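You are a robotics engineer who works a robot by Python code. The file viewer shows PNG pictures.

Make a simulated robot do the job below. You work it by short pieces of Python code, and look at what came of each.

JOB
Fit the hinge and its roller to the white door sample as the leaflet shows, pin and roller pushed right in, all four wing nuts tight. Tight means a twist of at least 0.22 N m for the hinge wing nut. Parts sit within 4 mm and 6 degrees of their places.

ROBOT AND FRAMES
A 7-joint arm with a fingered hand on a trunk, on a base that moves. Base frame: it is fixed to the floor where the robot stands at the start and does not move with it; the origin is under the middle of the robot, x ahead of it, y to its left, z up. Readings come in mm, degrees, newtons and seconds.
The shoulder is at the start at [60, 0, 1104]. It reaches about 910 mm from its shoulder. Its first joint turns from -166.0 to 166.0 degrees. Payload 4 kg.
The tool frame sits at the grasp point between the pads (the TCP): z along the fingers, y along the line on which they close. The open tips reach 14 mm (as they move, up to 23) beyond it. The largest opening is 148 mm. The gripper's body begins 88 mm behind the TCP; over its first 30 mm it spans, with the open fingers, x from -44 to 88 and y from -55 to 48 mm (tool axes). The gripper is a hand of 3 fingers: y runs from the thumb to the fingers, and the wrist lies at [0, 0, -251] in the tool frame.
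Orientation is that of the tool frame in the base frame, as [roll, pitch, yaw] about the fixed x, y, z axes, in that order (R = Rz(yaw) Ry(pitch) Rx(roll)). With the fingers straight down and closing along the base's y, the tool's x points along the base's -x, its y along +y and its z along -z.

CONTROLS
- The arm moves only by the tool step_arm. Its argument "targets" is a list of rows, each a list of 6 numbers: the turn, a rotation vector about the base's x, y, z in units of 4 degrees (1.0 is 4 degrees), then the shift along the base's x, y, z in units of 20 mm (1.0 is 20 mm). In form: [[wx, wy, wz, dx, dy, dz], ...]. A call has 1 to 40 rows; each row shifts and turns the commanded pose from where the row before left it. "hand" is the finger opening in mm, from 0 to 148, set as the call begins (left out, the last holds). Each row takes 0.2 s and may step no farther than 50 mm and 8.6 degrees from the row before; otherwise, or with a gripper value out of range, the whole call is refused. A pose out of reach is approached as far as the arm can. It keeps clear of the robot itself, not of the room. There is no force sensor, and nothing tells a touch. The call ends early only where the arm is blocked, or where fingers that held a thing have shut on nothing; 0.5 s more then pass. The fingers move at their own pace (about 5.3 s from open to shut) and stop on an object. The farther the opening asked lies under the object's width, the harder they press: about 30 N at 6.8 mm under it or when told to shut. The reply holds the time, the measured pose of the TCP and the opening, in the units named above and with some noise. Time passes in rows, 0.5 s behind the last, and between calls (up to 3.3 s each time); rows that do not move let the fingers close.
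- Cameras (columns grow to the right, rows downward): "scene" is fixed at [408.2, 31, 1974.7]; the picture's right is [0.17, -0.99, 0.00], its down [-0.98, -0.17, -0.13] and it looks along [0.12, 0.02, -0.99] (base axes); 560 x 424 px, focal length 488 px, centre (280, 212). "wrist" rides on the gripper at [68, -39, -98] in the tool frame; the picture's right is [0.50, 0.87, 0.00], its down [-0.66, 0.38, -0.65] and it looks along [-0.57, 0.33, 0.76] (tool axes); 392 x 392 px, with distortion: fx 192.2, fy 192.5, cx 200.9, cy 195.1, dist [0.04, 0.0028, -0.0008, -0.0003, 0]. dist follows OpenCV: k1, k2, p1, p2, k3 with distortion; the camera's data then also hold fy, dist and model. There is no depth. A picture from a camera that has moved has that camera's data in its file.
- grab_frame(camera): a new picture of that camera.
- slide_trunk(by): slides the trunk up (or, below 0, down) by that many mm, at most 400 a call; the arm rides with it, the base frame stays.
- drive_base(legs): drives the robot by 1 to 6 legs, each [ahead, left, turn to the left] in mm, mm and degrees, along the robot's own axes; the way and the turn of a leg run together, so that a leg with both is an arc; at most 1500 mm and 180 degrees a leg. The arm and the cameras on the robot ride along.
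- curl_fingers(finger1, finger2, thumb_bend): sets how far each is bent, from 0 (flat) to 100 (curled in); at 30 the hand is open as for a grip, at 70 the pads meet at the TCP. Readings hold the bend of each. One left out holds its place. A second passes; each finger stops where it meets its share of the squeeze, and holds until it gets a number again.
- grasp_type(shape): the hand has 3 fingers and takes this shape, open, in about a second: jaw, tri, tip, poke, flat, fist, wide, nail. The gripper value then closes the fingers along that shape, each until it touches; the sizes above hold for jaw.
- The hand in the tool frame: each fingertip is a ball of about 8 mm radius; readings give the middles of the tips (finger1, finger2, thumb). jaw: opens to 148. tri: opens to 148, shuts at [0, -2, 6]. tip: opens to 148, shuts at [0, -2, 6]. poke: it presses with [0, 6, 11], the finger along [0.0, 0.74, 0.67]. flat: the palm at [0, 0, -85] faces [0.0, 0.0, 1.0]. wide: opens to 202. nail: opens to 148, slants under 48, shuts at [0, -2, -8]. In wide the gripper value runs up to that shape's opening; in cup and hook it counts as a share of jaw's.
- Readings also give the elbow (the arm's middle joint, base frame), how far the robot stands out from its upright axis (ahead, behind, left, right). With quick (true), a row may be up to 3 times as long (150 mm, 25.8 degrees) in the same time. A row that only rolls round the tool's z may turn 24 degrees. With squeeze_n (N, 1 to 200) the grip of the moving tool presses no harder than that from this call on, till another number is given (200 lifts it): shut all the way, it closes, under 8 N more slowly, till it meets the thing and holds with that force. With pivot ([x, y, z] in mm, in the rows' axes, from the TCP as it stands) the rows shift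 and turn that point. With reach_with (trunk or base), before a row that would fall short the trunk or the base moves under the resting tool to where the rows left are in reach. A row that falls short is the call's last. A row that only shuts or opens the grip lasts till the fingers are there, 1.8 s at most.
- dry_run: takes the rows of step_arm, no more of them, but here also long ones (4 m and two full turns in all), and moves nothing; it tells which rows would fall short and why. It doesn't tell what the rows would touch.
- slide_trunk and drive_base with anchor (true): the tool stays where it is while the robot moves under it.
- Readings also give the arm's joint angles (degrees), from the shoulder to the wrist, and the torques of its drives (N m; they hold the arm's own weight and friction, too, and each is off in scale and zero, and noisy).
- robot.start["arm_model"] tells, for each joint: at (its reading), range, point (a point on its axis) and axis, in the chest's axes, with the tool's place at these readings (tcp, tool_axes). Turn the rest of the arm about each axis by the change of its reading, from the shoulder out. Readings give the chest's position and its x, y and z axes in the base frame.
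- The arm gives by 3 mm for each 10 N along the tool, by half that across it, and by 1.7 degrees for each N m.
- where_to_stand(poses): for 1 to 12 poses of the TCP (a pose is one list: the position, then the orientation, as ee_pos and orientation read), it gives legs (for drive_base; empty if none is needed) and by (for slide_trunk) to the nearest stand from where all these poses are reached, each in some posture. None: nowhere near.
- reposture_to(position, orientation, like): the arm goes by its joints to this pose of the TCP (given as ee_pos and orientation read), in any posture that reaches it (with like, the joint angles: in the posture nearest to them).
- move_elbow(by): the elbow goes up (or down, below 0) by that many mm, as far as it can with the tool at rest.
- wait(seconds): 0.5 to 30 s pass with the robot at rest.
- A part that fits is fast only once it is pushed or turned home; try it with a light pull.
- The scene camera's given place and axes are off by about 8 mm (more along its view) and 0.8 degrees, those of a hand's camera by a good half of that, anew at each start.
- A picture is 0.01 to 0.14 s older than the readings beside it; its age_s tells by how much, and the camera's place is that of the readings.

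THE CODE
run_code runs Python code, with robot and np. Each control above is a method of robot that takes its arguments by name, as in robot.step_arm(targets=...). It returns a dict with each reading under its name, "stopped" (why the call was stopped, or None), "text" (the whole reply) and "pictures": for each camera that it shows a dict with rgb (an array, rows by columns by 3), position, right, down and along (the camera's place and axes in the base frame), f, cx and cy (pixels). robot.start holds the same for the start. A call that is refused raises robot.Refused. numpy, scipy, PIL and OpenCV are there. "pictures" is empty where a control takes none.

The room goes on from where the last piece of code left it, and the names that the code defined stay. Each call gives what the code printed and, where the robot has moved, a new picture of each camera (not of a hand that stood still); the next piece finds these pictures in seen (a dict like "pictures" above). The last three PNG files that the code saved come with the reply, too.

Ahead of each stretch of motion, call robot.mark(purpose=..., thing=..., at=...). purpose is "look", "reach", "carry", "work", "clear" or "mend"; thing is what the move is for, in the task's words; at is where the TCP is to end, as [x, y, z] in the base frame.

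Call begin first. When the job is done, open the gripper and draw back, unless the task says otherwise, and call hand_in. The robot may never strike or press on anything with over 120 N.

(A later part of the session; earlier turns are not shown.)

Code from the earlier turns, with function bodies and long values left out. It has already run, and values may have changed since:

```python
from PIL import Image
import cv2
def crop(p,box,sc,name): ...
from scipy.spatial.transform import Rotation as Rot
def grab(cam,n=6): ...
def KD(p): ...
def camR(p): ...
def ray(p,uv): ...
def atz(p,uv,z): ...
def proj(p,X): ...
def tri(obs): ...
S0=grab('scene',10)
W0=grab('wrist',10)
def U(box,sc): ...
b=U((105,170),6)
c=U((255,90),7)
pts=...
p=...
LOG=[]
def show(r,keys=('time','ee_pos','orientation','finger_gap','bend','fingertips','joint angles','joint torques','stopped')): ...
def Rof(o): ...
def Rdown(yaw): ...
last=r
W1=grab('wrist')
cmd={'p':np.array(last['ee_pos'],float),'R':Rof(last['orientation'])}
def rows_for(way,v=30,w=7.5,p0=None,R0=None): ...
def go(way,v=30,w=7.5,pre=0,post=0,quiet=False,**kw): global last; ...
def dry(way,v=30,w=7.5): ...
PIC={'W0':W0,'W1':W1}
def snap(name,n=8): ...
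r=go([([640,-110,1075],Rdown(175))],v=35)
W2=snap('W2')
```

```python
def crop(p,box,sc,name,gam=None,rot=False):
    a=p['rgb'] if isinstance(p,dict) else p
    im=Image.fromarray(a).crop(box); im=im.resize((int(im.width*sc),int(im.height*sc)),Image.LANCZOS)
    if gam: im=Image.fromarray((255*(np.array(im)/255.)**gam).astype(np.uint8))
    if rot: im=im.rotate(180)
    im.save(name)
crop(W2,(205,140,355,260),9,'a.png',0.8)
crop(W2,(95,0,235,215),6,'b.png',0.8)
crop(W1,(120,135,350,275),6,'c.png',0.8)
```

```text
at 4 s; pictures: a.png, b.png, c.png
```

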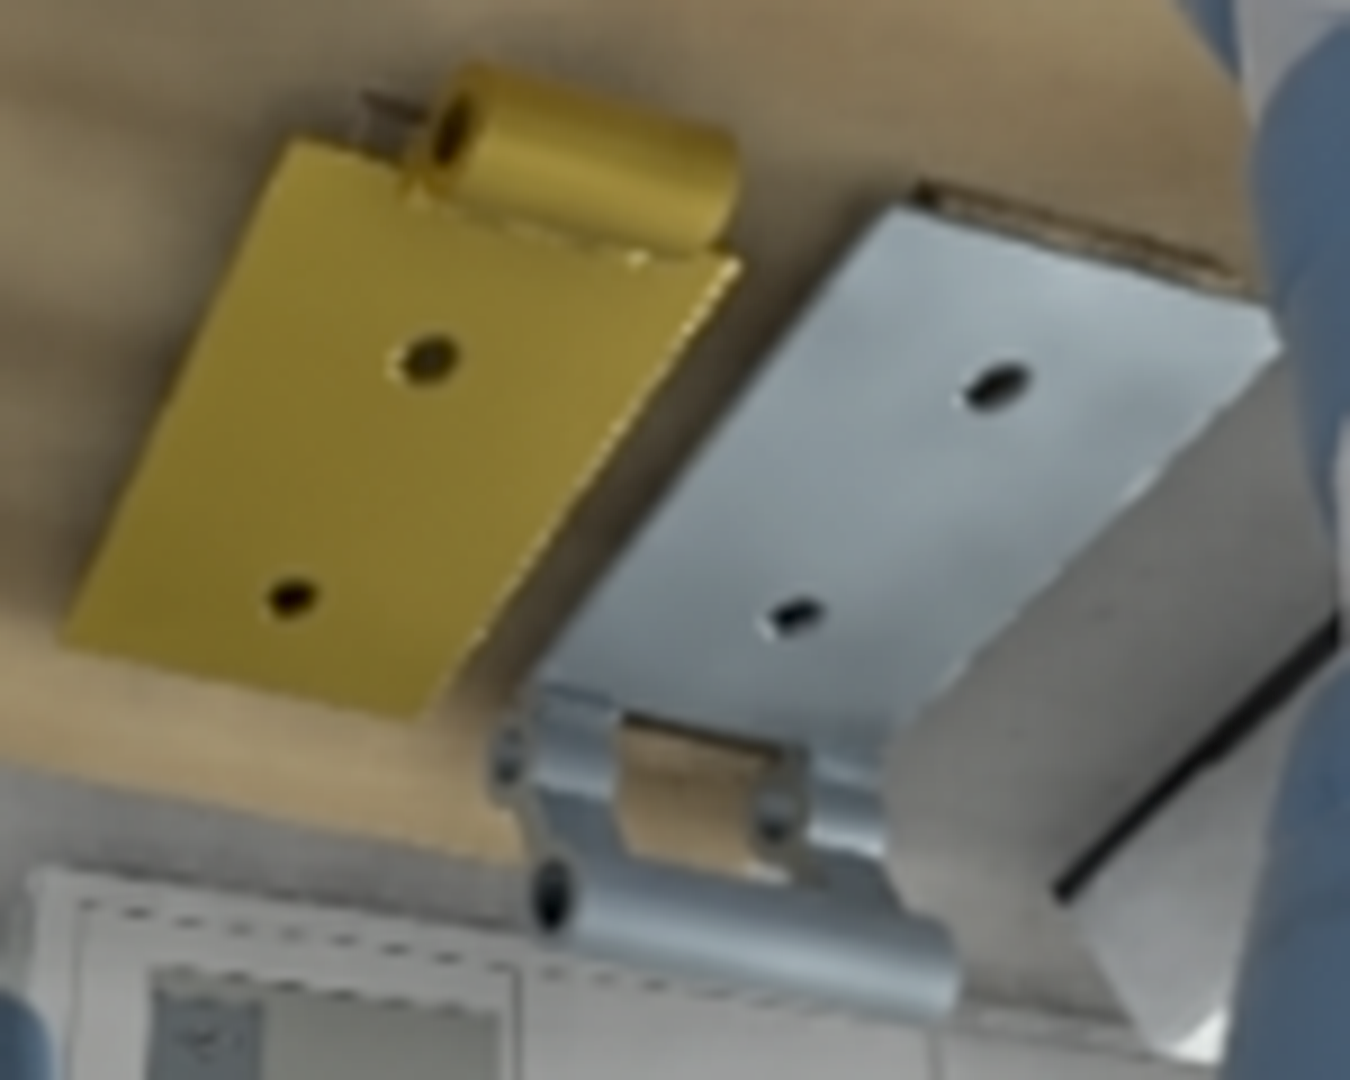

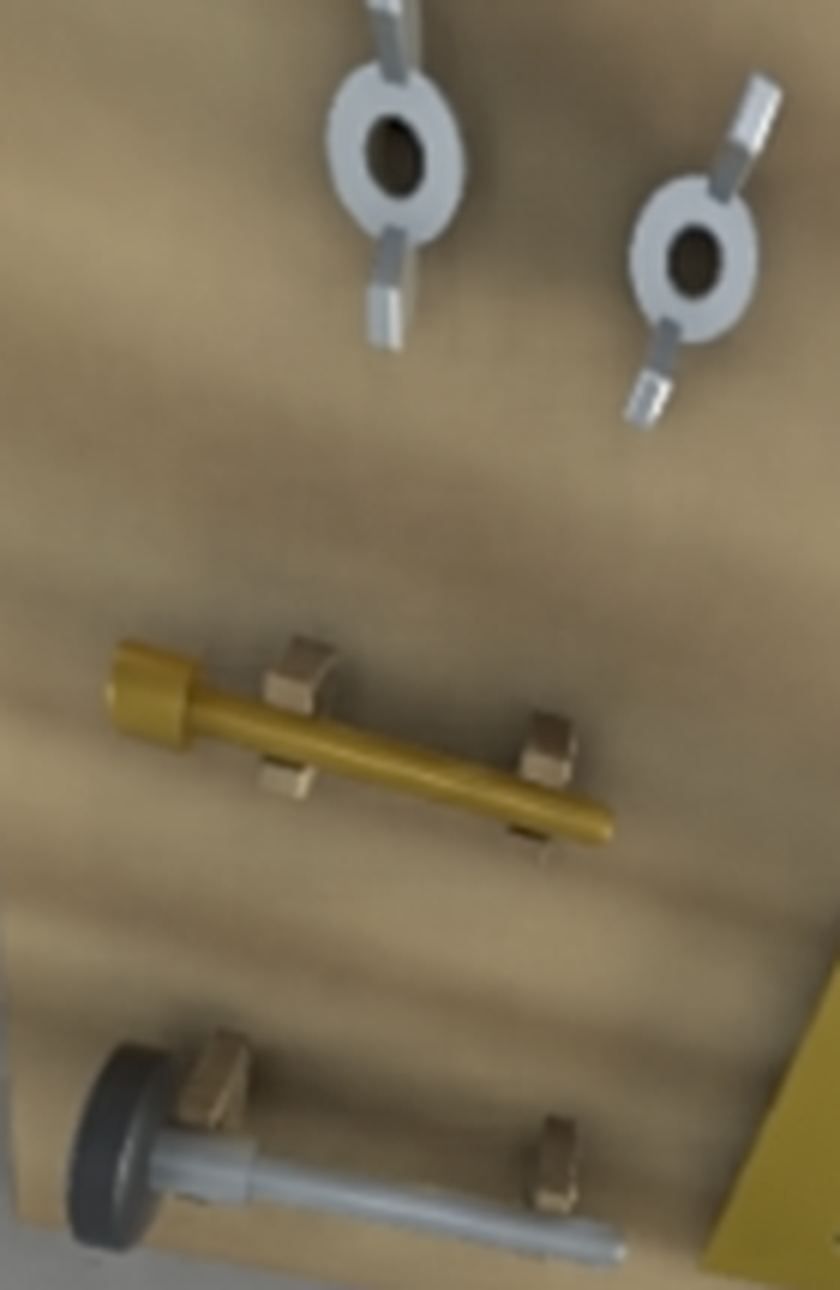

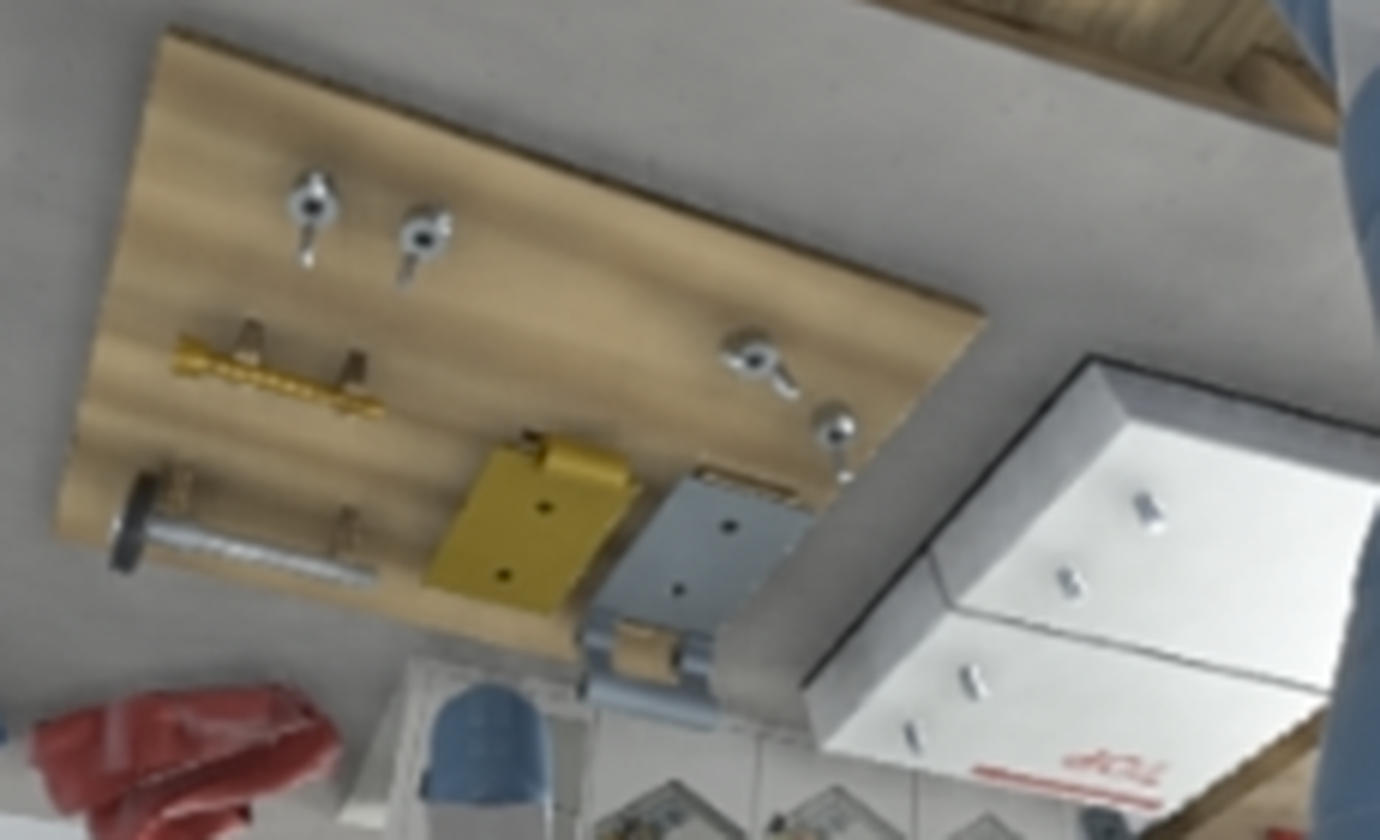

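```python
from scipy.optimize import least_squares
PIC['S0']=S0
OBS={}
def add(pic,name,uv,s=0.5): OBS[(pic,name)]=(np.array(uv,float),s)
def blob(p,uv,rad):
    g=p['rgb'].astype(float)[:,:,:2].mean(2); uv=np.array(uv,float); yy,xx=np.mgrid[:g.shape[0],:g.shape[1]]
    for i in range(4):
        d=np.hypot(xx-uv[0],yy-uv[1]); m=d<rad; ring=(d>=rad-1)&(d<rad+.5)
        bg=np.median(g[ring]); lo=g[m].min(); w=np.clip((bg-g)/(bg-lo)-0.25,0,0.5)*m
        uv=np.array([(w*xx).sum(),(w*yy).sum()])/w.sum()
    return uv
for k,(s,w) in pts.items():
    if k in('wheel',):continue
    add('S0',k,s);add('W0',k,w)
del OBS[('W0','door_fl')]; add('W0','door_fl',b(1078,703))
a2=U((205,140),9);b2=U((95,0),6);c1=U((120,135),6)
for k,uv in {'board_nr':(163,38),'board_nl':(986,320),'board_fr':(55,530),'nutR':(313,206),'nutR2':(424,239),'nutL2':(756,358),'nutL':(835,434),'yh1':(504,575),'yh2':(545,507),'gh2':(729,526),'gh1':(678,589),'y_fr':(425,584),'pintip':(386,410),'rolltip':(379,577),'door_nr':(1131,415),'door_fr':(820,748),'door_fl':(1170,813),'door_nr_bot':(1091,357),'s1':(915,748),'s2':(977,692),'s3':(1076,593),'s4':(1156,524)}.items(): add('W1',k,c1(*uv))
for k,uv in {'yh1':(291,597),'yh2':(429,360),'gh1':(795,615),'gh2':(997,387),'y_fr':(55,640),'y_fl':(415,723),'y_nr':(292,141),'y_nl':(742,261),'g_nr':(895,205)}.items(): add('W2',k,a2(*uv))
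for k,uv in {'nutR':(395,156),'nutR2':(694,261),'pintip':(615,826),'rolltip':(628,1252),'board_fr':(18,1222)}.items(): add('W2',k,b2(*uv))
for k,uv in {'gh1':(209,294),'y_fl':(371,166),'y_nl':(370,494),'y_nr':(603,498),'g_nr':(321,537),'g_nl':(85,531)}.items(): add('S0',k,c(*uv))
add('W1','g_nl',c1(815,513))
for (pn,k),(uv,s) in list(OBS.items()):
    if k[:2] in('yh','gh') or k[:3]=='nut':
        rad={'S0':3.5,'W0':2.5,'W1':3,'W2':8 if k[:3]=='nut' else 6}[pn]
        n=blob(PIC[pn],uv,rad); add(pn,k,n,0.25)
CAL={'w':np.zeros(6),'s':np.zeros(6)}
def corr(p,c,e=None):
    q=dict(p);R=camR(p); pos=p['position']+R@c[3:]; R=R@Rot.from_rotvec(c[:3],degrees=True).as_matrix()
    if e is not None: pos=pos+e[3:];R=Rot.from_rotvec(e[:3],degrees=True).as_matrix()@R
    q['position']=pos;q['right'],q['down'],q['along']=R.T;return q
def fproj(p,X):
    c=(np.atleast_2d(X)-p['position'])@np.array([p['right'],p['down'],p['along']]).T; x=c[:,0]/c[:,2];y=c[:,1]/c[:,2]
    k1,k2,p1,p2,k3=p.get('dist',np.zeros(5)); r2=x*x+y*y; f=1+k1*r2+k2*r2*r2
    return np.c_[p['f']*(x*f+2*p1*x*y+p2*(r2+2*x*x))+p['cx'],p.get('fy',p['f'])*(y*f+p1*(r2+2*y*y)+2*p2*x*y)+p['cy']]
LEVEL=[['board_nr','board_nl','board_fr'],['nutR','nutR2','nutL','nutL2'],['yh1','yh2','gh1','gh2','y_fr','y_fl','y_nr','y_nl','g_nr','g_nl'],['door_nr','door_nl','door_fr','door_fl'],['s1','s2','s3','s4']]
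X={};EP={}
def BA(verbose=True):
    from collections import Counter
    cnt=Counter(k for _,k in OBS); names=[k for k in cnt if cnt[k]>=2 or any(k in L for L in LEVEL)]; pics=sorted({p for p,_ in OBS}); wp=[p for p in pics if p[0]=='W']
    x0=[CAL['w'],CAL['s']]+[EP.get(p,np.zeros(6)) for p in wp]+[X[k] if k in X else tri([(PIC[p],uv[0]) for (p,kk),uv in OBS.items() if kk==k])[0] for k in names]
    by={p:[(names.index(k),uv,s) for (pp,k),(uv,s) in OBS.items() if pp==p and k in names] for p in pics}
    def f(x,rep=False):
        cw,cs=x[:6],x[6:12];E=x[12:12+6*len(wp)].reshape(-1,6);P=x[12+6*len(wp):].reshape(-1,3)
        res=[cw/[.35,.35,.35,3,3,4],cs/[.6,.6,.6,6,6,12],(E/[.08,.08,.08,.3,.3,.3]).ravel()]
        for p in pics:
            q=corr(PIC[p],cw,E[wp.index(p)]) if p[0]=='W' else corr(PIC[p],cs)
            d=fproj(q,P[[i for i,_,_ in by[p]]])-np.array([uv for _,uv,_ in by[p]]); ds=d/np.array([s for _,_,s in by[p]])[:,None]; res.append(ds.ravel())
            if rep: print(p,'rms',d.std().round(2),[(names[by[p][j][0]],d[j].round(1).tolist()) for j in range(len(d)) if np.abs(ds[j]).max()>2.2])
        for L in LEVEL:
            z=P[[names.index(k) for k in L if k in names],2]
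            if len(z): res.append((z-z.mean())/0.2)
        return np.concatenate(res)
    o=least_squares(f,np.concatenate(x0),loss='soft_l1',f_scale=2);x=o.x; sd=np.sqrt(np.diag(np.linalg.pinv(o.jac.T@o.jac)))
    CAL['w'],CAL['s']=x[:6],x[6:12]
    for i,p in enumerate(wp):EP[p]=x[12+6*i:18+6*i]
    for i,k in enumerate(names):X[k]=x[12+6*len(wp)+3*i:][:3]
    f(x,True);print('cal',CAL,'sd',sd[:6])
    if verbose:
        for i,k in enumerate(names):print(k,X[k],sd[12+6*len(wp)+3*i:][:3])
def C(name):
    return corr(PIC[name],CAL['w'],EP.get(name)) if name[0]=='W' else corr(PIC[name],CAL['s'])
BA()
```

```text
S0 rms 0.23 []
W0 rms 0.49 [('nutR', [0.0, -0.8]), ('nutL', [0.1, 2.4]), ('door_fl', [0.1, -1.2])]
W1 rms 0.4 [('board_fr', [-0.4, 1.3]), ('nutL2', [0.4, 0.7])]
W2 rms 0.17 []
cal {'w': array([-0.06,  0.13,  0.18,  1.32,  1.31,  1.05]), 's': array([-0.14, -0.68, -0.21,  6.59,  1.64,  4.43])} sd [0.13 0.13 0.19 2.96 2.97 3.79]
board_nr [ 557.71 -240.51  944.91] [3.43 3.22 3.83]
board_nl [507.86  92.68 944.95] [3.58 3.64 3.83]
board_fr [ 831.83 -200.02  944.92] [3.75 3.21 3.83]
nutR [ 587.54 -170.61  956.88] [3.29 3.16 3.66]
nutR2 [ 579.57 -128.68  956.83] [3.31 3.18 3.65]
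nutL2 [564.48  15.56 956.7 ] [3.42 3.37 3.66]
nutL [580.56  73.12 956.76] [3.47 3.44 3.66]
yh1 [735.79  -2.81 957.39] [3.49 3.29 3.71]
yh2 [684.09 -10.57 957.32] [3.43 3.27 3.71]
gh2 [652.32  71.09 957.38] [3.49 3.42 3.71]
y_fr [762.15 -34.68 957.32] [3.57 3.29 3.71]
pinhead [ 669.62 -192.48  968.85] [3.57 3.28 4.29]
pintip [ 656.43 -106.68  967.86] [3.43 3.2  4.08]
rolltip [748.18 -62.04 975.36] [3.64 3.26 4.01]
door_nr [504.01 152.82 978.41] [3.6  3.66 4.  ]
door_nl [459.69 365.09 978.44] [3.84 4.41 4.01]
door_fr [755.42 207.46 978.41] [3.89 3.76 4.  ]
door_fl [709.44 419.3  978.46] [4.18 4.54 4.01]
door_nr_bot [503.52 151.29 941.47] [3.63 3.79 4.17]
s1 [712.3  231.42 991.11] [3.84 3.79 3.9 ]
s2 [661.39 221.72 991.12] [3.74 3.76 3.9 ]
s3 [583.54 204.15 991.07] [3.64 3.74 3.9 ]
s4 [533.39 194.36 991.1 ] [3.6  3.71 3.89]
gh1 [703.25  78.26 957.32] [3.54 3.43 3.71]
y_fl [752.89  35.24 957.33] [3.63 3.46 3.71]
y_nr [661.13 -49.79 957.34] [3.41 3.26 3.71]
y_nl [650.53  19.97 957.35] [3.47 3.37 3.71]
g_nr [634.47  32.83 957.36] [3.47 3.4  3.71]
g_nl [624.98 101.9  957.33] [3.62 3.6  3.71]
at 4 s; pictures: none, as the robot has not moved
```

```python
def pose(p):
    r=p['r'] if 'r' in p else p
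    return np.array(r['ee_pos'],float),Rof(r['orientation'])
def circle(c,n,r,N=60):
    n=np.array(n,float);n/=np.linalg.norm(n);a=np.cross(n,[0.1,0.9,0.3]);a/=np.linalg.norm(a);b=np.cross(n,a);t=np.linspace(0,2*np.pi,N)
    return np.array(c)+r*(np.outer(np.cos(t),a)+np.outer(np.sin(t),b))
def ball(p,c,r=8):
    d=np.array(c)-p['position'];L=np.linalg.norm(d);return circle(c-d/L*r*r/L,d,r*np.sqrt(1-r*r/L/L))
def tips(p):
    t,R=pose(p);r=p['r'] if 'r' in p else p;return t+np.array(r['fingertips'])@R.T
def over(p,curves,box,sc,name,gam=0.8,col=(255,0,0)):
    im=Image.fromarray(p['rgb']).crop(box); im=im.resize((int(im.width*sc),int(im.height*sc)),Image.BICUBIC); a=(255*(np.array(im)/255.)**gam).astype(np.uint8)
    for cv in curves:
        uv=(fproj(p,np.atleast_2d(cv))+.5-box[:2])*sc-.5
        if len(uv)==1: cv2.drawMarker(a,tuple(int(round(x)) for x in uv[0]),col,cv2.MARKER_CROSS,9,1)
        else: cv2.polylines(a,[np.round(uv*16).astype(np.int32)],False,col,1,cv2.LINE_AA,4)
    if name: Image.fromarray(a).save(name)
    return a
q=W2;t,R=pose(q)
print('cam in tool',(q['position']-t)@R,(R.T@camR(q)).round(4).tolist())
over(q,[ball(q,c_) for c_ in tips(q)],(0,70,392,290),4,'a.png')
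dry([([690,-60,1030],Rdown(215)),([706,-30,1000],Rdown(248.5)),([706,-30,970],Rdown(248.5))])
```

```text
cam in tool [ 66.57 -39.62 -98.51] [[0.5014, -0.6541, -0.5663], [0.8652, 0.3798, 0.3274], [0.0009, -0.6542, 0.7563]]
every row is in reach
fingertips at the last pose, as now bent (base frame): [[642.0, -81.0, 964.0], [694.0, 51.0, 964.0], [783.0, -60.0, 964.0]]
at 4 s; pictures: scene, wrist, a.png
```

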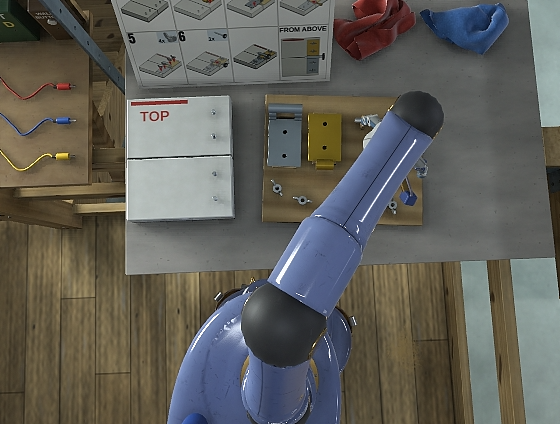

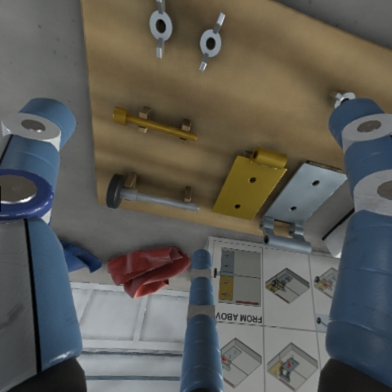

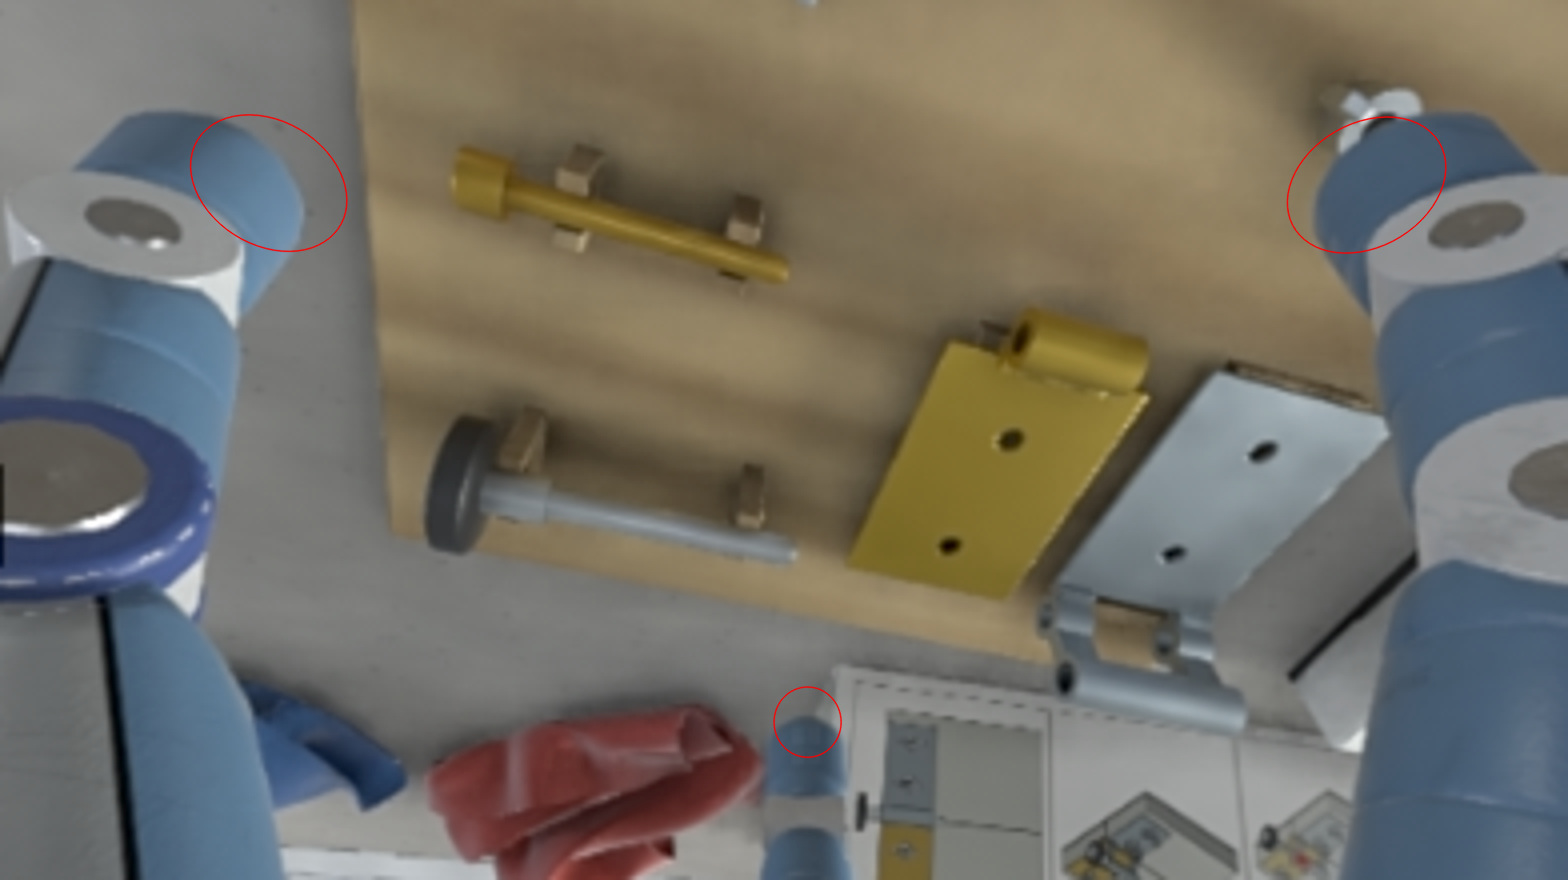

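```python
for q in (W0,W1,W2):
    t,R=pose(q); print((q['position']-t)@R,(R.T@camR(q)).round(4).tolist())
print(seen['wrist']['position'],W2['position'])
def tilt(R,az,deg): # lean the top of the hand toward azimuth az
    ax=np.array([-np.sin(np.radians(az)),np.cos(np.radians(az)),0]); return Rot.from_rotvec(ax*deg,degrees=True).as_matrix()@R
way=[([680,-55,1035],tilt(Rdown(215),75,22))]
dry(way)
robot.mark(purpose='reach',thing='yellow hinge leaf',at=[680,-55,1035])
r=go(way)
W3=snap('W3'); crop(W3,(0,0,392,392),3,'a.png')
t,R=pose(W3); print((W3['position']-t)@R)
```

```text
[ 66.73 -39.   -98.92] [[0.5005, -0.6566, -0.5643], [0.8657, 0.3786, 0.3273], [-0.0013, -0.6523, 0.7579]]
[ 67.16 -40.42 -98.32] [[0.4988, -0.6572, -0.565], [0.8667, 0.3788, 0.3246], [0.0007, -0.6516, 0.7586]]
[ 66.57 -39.62 -98.51] [[0.5014, -0.6541, -0.5663], [0.8652, 0.3798, 0.3274], [0.0009, -0.6542, 0.7563]]
[ 572.3 -144.2 1171.7] [ 572.3 -144.2 1171.7]
every row is in reach
fingertips at the last pose, as now bent (base frame): [[599.0, -62.0, 1040.0], [713.0, 12.0, 999.0], [728.0, -120.0, 1049.0]]
time:5.5 | ee_pos:[679.7, -53.7, 1033.8] | orientation:[-165.6, -16.8, -147.1] | finger_gap:147.9 | bend:[30.0, 30.0, 30.0] | fingertips:[[71.4, 41.1, 5.9], [-71.6, 40.9, 6.5], [0.8, -81.4, 5.6]] | joint angles:[-26.1, 34.6, -32.7, 84.5, -3.8, 70.5, -126.3] | joint torques:[-0.12, -14.94, -2.44, -7.41, -0.3, 0.01, -0.04] | stopped:None
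  err [-0.3  1.3 -1.2] [ 0.06  0.19 -0.  ]
[ 68.23 -41.87 -98.91]
at 5 s; pictures: scene, wrist, a.png
```

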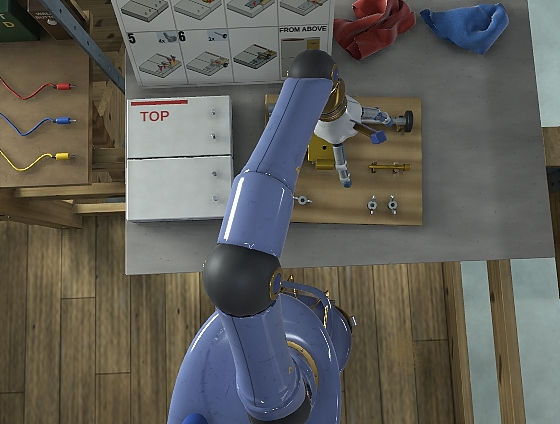

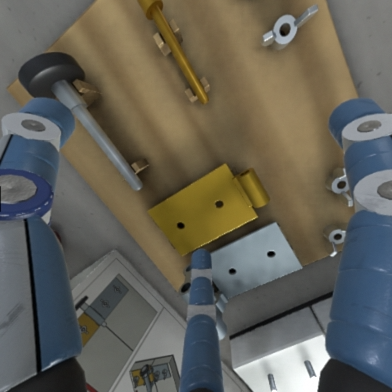

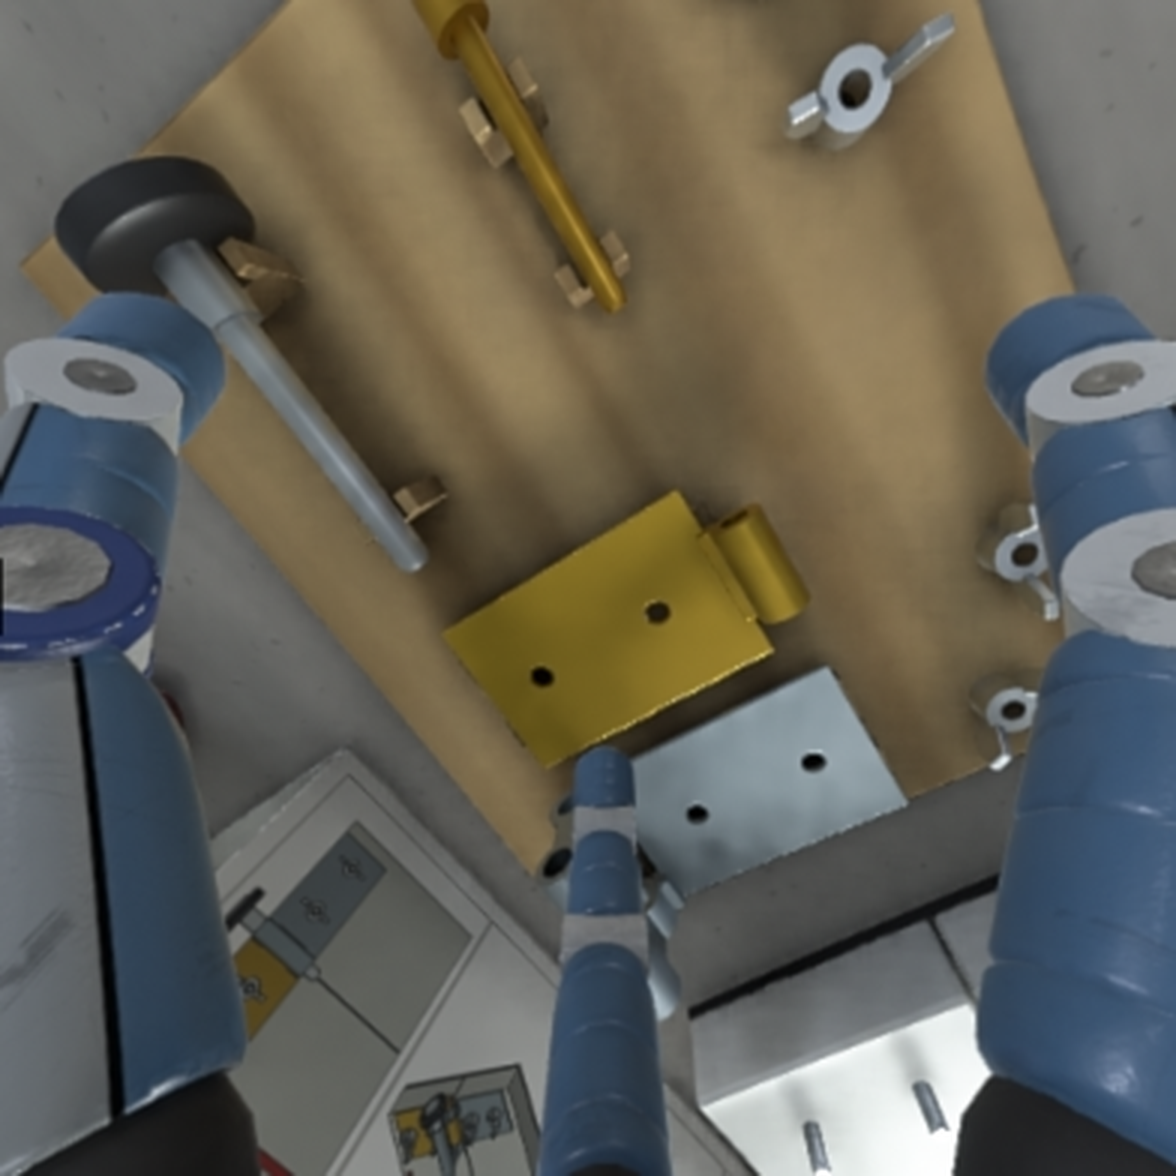

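```python
f3=U((0,0),3)
def addblob(pn,k,uv=None,rad=None,s=0.2,rmm=4.2):
    q=C(pn)
    if uv is None: uv=fproj(q,X[k])[0]
    if rad is None:
        e=fproj(q,circle(X[k],[0,0,1],rmm)); rad=np.linalg.norm(e-e.mean(0),axis=1).max()+2
    n=blob(PIC[pn],uv,rad); add(pn,k,n,s); return n
def edge_pts(p,P0,P1,rng=2.5,trim=2.5,step=1.0):
    # subpixel edge points along the projected 3D segment
    img=cv2.GaussianBlur(p['rgb'].astype(np.float32),(0,0),0.5)
    e=fproj(p,np.array([P0,P1]));L=np.linalg.norm(e[1]-e[0]);ts=np.arange(trim,L-trim,step)/L
    P=np.array(P0)+np.outer(ts,np.array(P1)-P0);uv=fproj(p,P);d=fproj(p,P+1e-3*(np.array(P1)-P0))-uv;d/=np.linalg.norm(d,axis=1)[:,None];n=np.c_[-d[:,1],d[:,0]]
    return edge_search(img,uv,n,rng)
def edge_search(img,uv,n,rng):
    s=np.arange(-rng-1,rng+1.01,.125);Q=uv[:,None]+s[None,:,None]*n[:,None]
    prof=cv2.remap(img,Q[...,0].astype(np.float32),Q[...,1].astype(np.float32),cv2.INTER_CUBIC)
    g=np.linalg.norm(prof[:,8:]-prof[:,:-8],axis=2);sm=s[4:-4];out=[];st=[]
    for i in range(len(uv)):
        j=g[i].argmax();w=np.clip(g[i]-0.6*g[i,j],0,None)*(np.abs(sm-sm[j])<1.3);out.append(uv[i]+n[i]*(w@sm)/(w.sum()+1e-9));st.append(g[i,j] if 0<j<len(sm)-1 else 0)
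    return np.array(out),np.array(st)
def und(p,uv):
    K,D=KD(p);return cv2.undistortPoints(np.array(uv,float)[:,None],K,D)[:,0]
def fitline(p,uv):
    x=und(p,uv).astype(np.float32)*200; vx,vy,x0,y0=cv2.fitLine(x,cv2.DIST_HUBER,0.3,.001,.001).ravel(); return np.cross([x0/200,y0/200,1],[x0/200+vx,y0/200+vy,1])
def corner(p,P,A,B,rng=2.5):
    l=[]
    for Q in (A,B):
        uv,st=edge_pts(p,P,Q,rng);l.append(fitline(p,uv[st>0.4*np.median(st)]))
    x=np.cross(*l);x=x/x[2]; return fproj(p,p['position']+camR(p)@x*100)[0]
for k,uv in {'yh1':(542,676),'yh2':(657,612),'gh1':(697,813),'gh2':(813,761),'nutR2':(855,89),'nutL2':(1024,554),'nutL':(1013,709)}.items(): print(k,addblob('W3',k,f3(*uv)),fproj(C('W3'),X[k]))
for k,uv in {'y_fr':(443,634),'y_nr':(678,490),'y_nl':(774,653),'g_nr':(828,667),'g_nl':(907,803),'board_fr':(20,265)}.items(): add('W3',k,f3(*uv),0.7)
del OBS[('W0','nutL')]
BA(False)
NB={'y_fr':('y_fl','y_nr',.7,.7),'y_fl':('y_fr','y_nl',.7,.7),'y_nr':('y_fr','y_nl',.7,.22),'y_nl':('y_fl','y_nr',.5,.22),'g_nr':('g_nl','g_fr',.7,.7),'g_nl':('g_nr','g_fl',.7,.7)}
X['g_fr']=X['g_nr']+(X['gh1']-X['gh2'])*100/52;X['g_fl']=X['g_nl']+(X['gh1']-X['gh2'])*100/52
def addcorner(pn,k,s=0.3):
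    a_,b_,fa,fb=NB[k];P=X[k];uv=corner(C(pn),P,P+(X[a_]-P)*fa,P+(X[b_]-P)*fb); old=OBS.get((pn,k),(uv,))[0]; add(pn,k,uv,s); return uv-old
for pn,ks in {'W2':['y_fr','y_fl','y_nr'],'W3':['y_fr','y_nr','y_nl','g_nr','g_nl']}.items():
    for k in ks: print(pn,k,addcorner(pn,k))
BA(); print(EP)
Rtc=np.array([[0.5,-0.655,-0.5665],[0.866,0.378,0.327],[0,-0.654,0.7564]]);u_,_,v_=np.linalg.svd(Rtc);Rtc=u_@v_;ttc=np.array([67.8,-39.15,-98.4])
def tcp_from_cam(p):
    R=camR(p)@Rtc.T;return p['position']-R@ttc,R
for q in (W0,W1,W2,W3):
    t,R=tcp_from_cam(q);print(t,Rot.from_matrix(R).as_euler('xyz',degrees=True),q['r']['ee_pos'],q['r']['orientation'])
```

```text
yh1 [180.19 225.19] [[179.02 225.04]]
yh2 [218.81 203.79] [[217.8  202.96]]
gh1 [231.87 270.97] [[231.32 270.38]]
gh2 [270.61 253.65] [[269.84 252.86]]
nutR2 [284.4   29.59] [[282.31  28.39]]
nutL2 [341.11 184.5 ] [[338.62 181.72]]
nutL [337.26 236.39] [[334.78 233.93]]
S0 rms 0.22 []
W0 rms 0.34 [('nutR', [-0.0, -0.6]), ('nutL2', [0.2, 0.6])]
W1 rms 0.42 [('board_fr', [-0.4, 1.1]), ('nutL2', [0.8, 1.2])]
W2 rms 0.19 []
W3 rms 0.14 []
cal {'w': array([ 0.06, -0.01, -0.1 ,  2.46, -0.41,  1.82]), 's': array([-0.27, -0.53, -0.34,  3.89,  1.35,  5.84])} sd [0.11 0.11 0.17 1.73 1.56 3.01]
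W2 y_fr [0.13 0.88]
W2 y_fl [0.71 0.39]
W2 y_nr [ 0.11 -0.4 ]
W3 y_fr [-1.56  0.38]
W3 y_nr [-0.33 -0.15]
W3 y_nl [ 0.23 -0.37]
W3 g_nr [-0.21 -0.47]
W3 g_nl [0.55 0.56]
S0 rms 0.2 []
W0 rms 0.35 [('nutR', [-0.0, -0.6]), ('nutL2', [0.2, 0.6])]
W1 rms 0.43 [('board_fr', [-0.4, 1.1]), ('nutL2', [0.8, 1.2])]
W2 rms 0.15 []
W3 rms 0.1 []
cal {'w': array([ 0.06, -0.02, -0.13,  2.55, -0.27,  2.1 ]), 's': array([-0.22, -0.52, -0.37,  3.78,  2.2 ,  6.56])} sd [0.11 0.11 0.17 1.74 1.56 3.03]
board_nr [ 557.11 -240.82  943.16] [1.94 1.45 3.31]
board_nl [505.96  91.76 943.17] [1.86 1.63 3.31]
board_fr [ 830.77 -199.79  943.17] [2.11 1.62 3.31]
nutR [ 586.34 -170.74  956.16] [1.65 1.31 3.16]
nutR2 [ 578.33 -129.02  956.07] [1.63 1.3  3.15]
nutL2 [562.83  15.94 956.03] [1.65 1.3  3.16]
nutL [578.52  73.03 956.17] [1.68 1.35 3.16]
yh1 [734.01  -3.01 954.92] [1.71 1.34 3.2 ]
yh2 [682.6  -10.63 954.85] [1.66 1.3  3.2 ]
gh2 [650.55  70.7  954.86] [1.68 1.35 3.19]
y_fr [762.58 -34.12 954.83] [1.76 1.37 3.2 ]
pinhead [ 668.47 -192.39  967.67] [2.2  1.66 3.88]
pintip [ 655.08 -106.75  966.23] [1.89 1.39 3.64]
rolltip [746.76 -61.87 973.34] [2.16 1.5  3.57]
door_nr [502.36 152.73 974.6 ] [1.91 1.71 3.47]
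door_nl [457.37 364.53 974.61] [2.13 2.31 3.48]
door_fr [753.77 207.94 974.59] [2.17 1.82 3.48]
door_fl [706.98 419.32 974.64] [2.42 2.41 3.48]
door_nr_bot [501.79 150.8  938.24] [1.9  1.84 3.68]
s1 [710.34 231.65 987.69] [2.16 1.82 3.4 ]
s2 [659.47 221.83 987.7 ] [2.05 1.77 3.4 ]
s3 [581.67 204.09 987.66] [1.95 1.77 3.4 ]
s4 [531.54 194.16 987.68] [1.91 1.73 3.4 ]
gh1 [701.56  78.   954.79] [1.71 1.38 3.2 ]
y_fl [751.64  36.01 954.85] [1.85 1.47 3.2 ]
y_nr [659.46 -49.88 954.83] [1.65 1.3  3.2 ]
y_nl [648.86  19.99 954.86] [1.67 1.32 3.2 ]
g_nr [633.    32.5  954.86] [1.67 1.33 3.2 ]
g_nl [622.65 101.97 954.85] [1.72 1.45 3.2 ]
{'W0': array([-0.04,  0.02, -0.1 ,  0.04, -0.08, -0.01]), 'W1': array([ 0.18, -0.04,  0.05, -0.03,  0.27,  0.18]), 'W2': array([ 0.02,  0.04,  0.04, -0.08, -0.06,  0.02]), 'W3': array([-0.07, -0.08,  0.04,  0.08, -0.1 , -0.18])}
[ 285.99 -193.92 1218.33] [-179.99   -0.05 -179.96] [285.2, -194.1, 1218.0] [-180.0, 0.1, -180.0]
[ 418.74 -196.08 1217.86] [-179.87   -0.04  179.83] [418.3, -194.5, 1218.2] [-180.0, 0.1, 179.9]
[ 642.57 -110.84 1072.9 ] [179.94  -0.37 175.1 ] [641.4, -110.3, 1072.8] [179.9, -0.4, 175.0]
[ 680.82  -55.9  1035.  ] [-165.59  -16.87 -146.99] [679.7, -53.7, 1033.8] [-165.6, -16.8, -147.1]
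at 5 s; pictures: none, as the robot has not moved
```

```python
for i in range(5):
    r=robot.wait(seconds=0.5); p=robot.grab_frame(camera='wrist')['pictures']['wrist']; t,R=tcp_from_cam(p)
    print(r['time'],t,Rot.from_matrix(R).as_euler('xyz',degrees=True),r['ee_pos'],r['orientation'],r['fingertips'],blob(p,(218.8,203.8),6),r['joint torques'],r['joint angles'])
```

```text
6.0 [ 681.24  -54.84 1034.81] [-165.6   -16.69 -147.18] [681.6, -54.0, 1035.2] [-165.5, -16.8, -147.2] [[71.4, 41.1, 5.9], [-71.6, 40.9, 6.5], [0.8, -81.4, 5.6]] [218.89 203.31] [0.31, -15.35, -2.51, -7.41, -0.39, 0.05, -0.06] [-26.2, 34.6, -32.7, 84.5, -3.7, 70.4, -126.2]
6.5 [ 681.25  -54.93 1034.82] [-165.61  -16.68 -147.2 ] [681.5, -54.1, 1035.2] [-165.6, -16.8, -147.2] [[71.4, 41.1, 5.9], [-71.6, 40.9, 6.5], [0.8, -81.4, 5.6]] [218.88 203.3 ] [0.15, -14.96, -2.28, -7.79, -0.42, 0.08, -0.06] [-26.1, 34.5, -32.8, 84.5, -3.7, 70.4, -126.2]
7.0 [ 681.25  -54.92 1034.82] [-165.61  -16.68 -147.2 ] [681.5, -54.1, 1035.2] [-165.6, -16.8, -147.2] [[71.4, 41.1, 5.9], [-71.6, 40.9, 6.5], [0.8, -81.4, 5.6]] [218.85 203.31] [-0.02, -14.63, -2.67, -7.46, -0.39, 0.08, -0.1] [-26.1, 34.5, -32.7, 84.5, -3.7, 70.4, -126.2]
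7.5 [ 681.25  -54.92 1034.82] [-165.61  -16.68 -147.2 ] [681.5, -54.1, 1035.2] [-165.6, -16.8, -147.2] [[71.4, 41.1, 5.9], [-71.6, 40.9, 6.5], [0.8, -81.4, 5.6]] [218.83 203.3 ] [0.38, -14.86, -2.72, -7.46, -0.39, 0.1, -0.09] [-26.1, 34.5, -32.7, 84.5, -3.7, 70.4, -126.2]
8.0 [ 681.25  -54.92 1034.82] [-165.62  -16.68 -147.2 ] [681.5, -54.1, 1035.2] [-165.6, -16.8, -147.2] [[71.4, 41.1, 5.9], [-71.6, 40.9, 6.5], [0.8, -81.4, 5.6]] [218.83 203.3 ] [0.58, -14.99, -2.77, -7.55, -0.4, 0.07, -0.1] [-26.1, 34.5, -32.7, 84.5, -3.7, 70.4, -126.2]
at 8 s; pictures: scene, wrist
```

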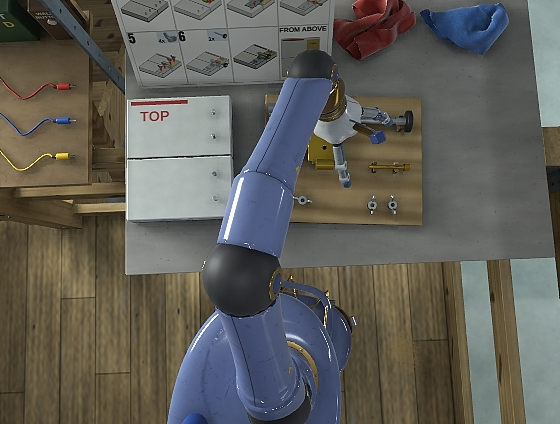

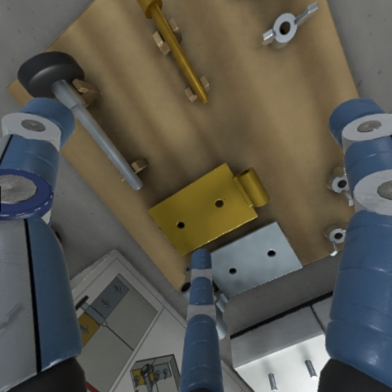

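```python
last=r; W4=snap('W4')
for k in ['yh1','yh2','gh1','gh2','nutR2','nutL2','nutL']:
    n=addblob('W4',k,OBS[('W3',k)][0]); print(k,n-OBS[('W3',k)][0],fproj(corr(W4,CAL['w']),X[k])[0]-fproj(corr(W3,CAL['w']),X[k])[0])
for k in ['y_fr','y_nr','y_nl','g_nr','g_nl']: addcorner('W4',k)
print(W4['position']-W3['position'],Rot.from_matrix(camR(W4)@camR(W3).T).as_rotvec(degrees=True))
for q in (W0,W2,W4):
    img=cv2.GaussianBlur(q['rgb'].astype(np.float32),(0,0),0.5); out=[]
    for row,l,rr in [(260,191,210),(290,188,212),(335,183,217),(375,180,221),(120,75,329),(102,65,338)]:
        e,st=edge_search(img,np.array([[l,row],[rr,row]],float),np.array([[1,0],[1,0]],float),3); out.append((row,e[:,0].mean().round(2),np.ptp(e[:,0]).round(1)))
    print(np.array(out).tolist())
crop(grab('scene'),(295,85,425,200),8,'a.png',0.8)
```

```text
yh1 [ 0.29 -0.31] [ 0.29 -0.96]
yh2 [ 0.01 -0.49] [ 0.28 -1.14]
gh1 [ 0.34 -0.43] [ 0.53 -1.04]
gh2 [ 0.41 -0.61] [ 0.58 -1.16]
nutR2 [-0.07 -1.78] [ 0.22 -2.9 ]
nutL2 [ 0.65 -0.85] [ 0.85 -1.68]
nutL [ 0.6 -0.8] [ 0.87 -1.4 ]
[ 0.   0.8 -0.3] [ 0.12 -0.15 -0.21]
[[260.0, 200.32, 18.3], [290.0, 200.83, 21.8], [335.0, 202.48, 35.6], [375.0, 200.11, 38.3], [120.0, 201.87, 252.8], [102.0, 201.58, 279.1]]
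[[260.0, 200.16, 19.4], [290.0, 200.85, 22.5], [335.0, 200.9, 32.5], [375.0, 199.78, 37.6], [120.0, 201.93, 253.2], [102.0, 201.07, 278.5]]
[[260.0, 200.91, 19.9], [290.0, 200.01, 27.4], [335.0, 201.1, 33.0], [375.0, 200.59, 42.0], [120.0, 201.42, 254.6], [102.0, 201.51, 279.2]]
at 8 s; pictures: a.png
```

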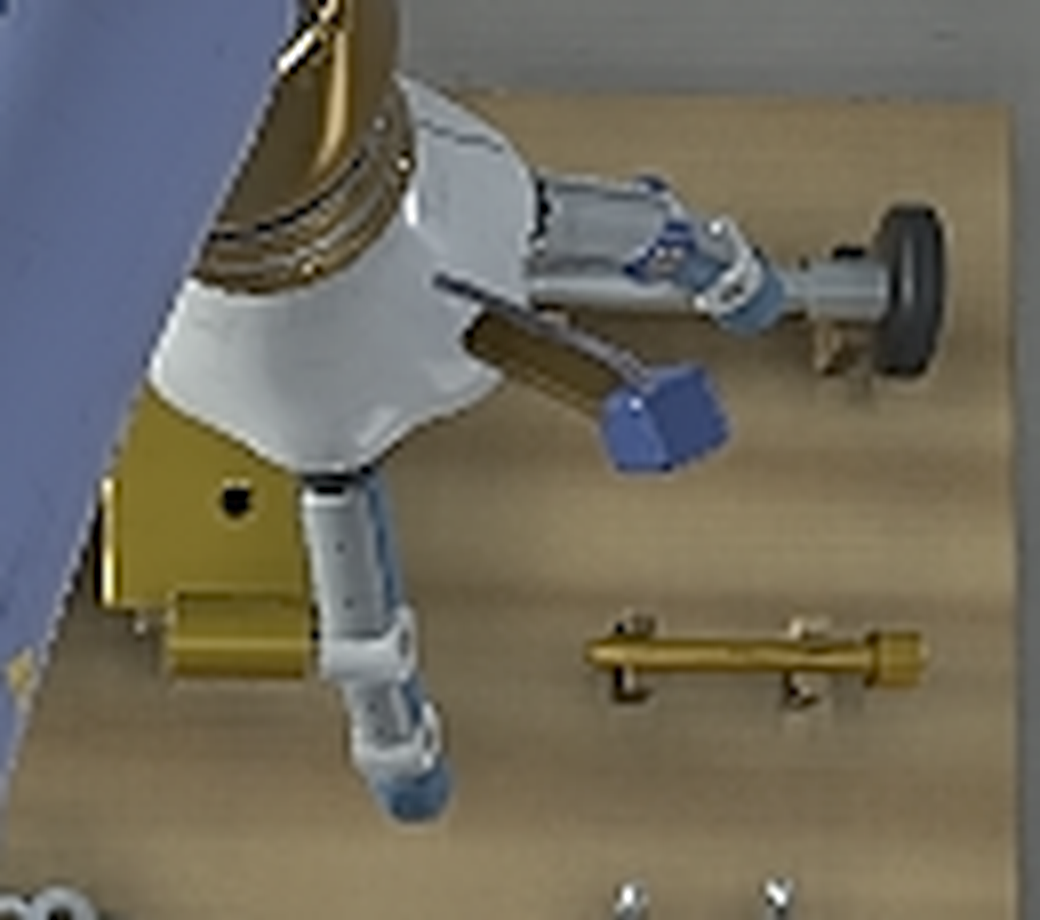

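```python
def az(a): return np.array([np.cos(np.radians(a)),np.sin(np.radians(a)),0])
Z=np.array([0,0,1.])
yc=np.mean([X[k] for k in('y_fr','y_fl','y_nr','y_nl')],0);print(yc)
robot.mark(purpose='reach',thing='yellow hinge leaf',at=[705,-7,967])
r=go([([704.5,-6.5,1000],Rdown(188.5))],hand=132,post=1)
W5=snap('W5'); crop(W5,(0,0,392,392),3,'a.png'); print(tcp_from_cam(W5)[0])
```

```text
[705.64  -7.   954.84]
time:9.7 | ee_pos:[705.9, -5.5, 1000.1] | orientation:[180.0, -0.2, -171.6] | finger_gap:131.3 | bend:[34.0, 34.0, 35.0] | fingertips:[[64.4, 36.2, 6.5], [-63.9, 37.1, 6.1], [-0.1, -73.4, 4.9]] | joint angles:[-19.0, 34.7, -28.6, 86.1, 17.6, 64.0, -111.6] | joint torques:[0.59, -15.59, -1.92, -7.48, -0.05, -0.02, -0.08] | stopped:None
  err [1.4 1.  0.1] [-0.03  0.2  -0.1 ]
[706.68  -5.72 998.59]
at 10 s; pictures: scene, wrist, a.png
```

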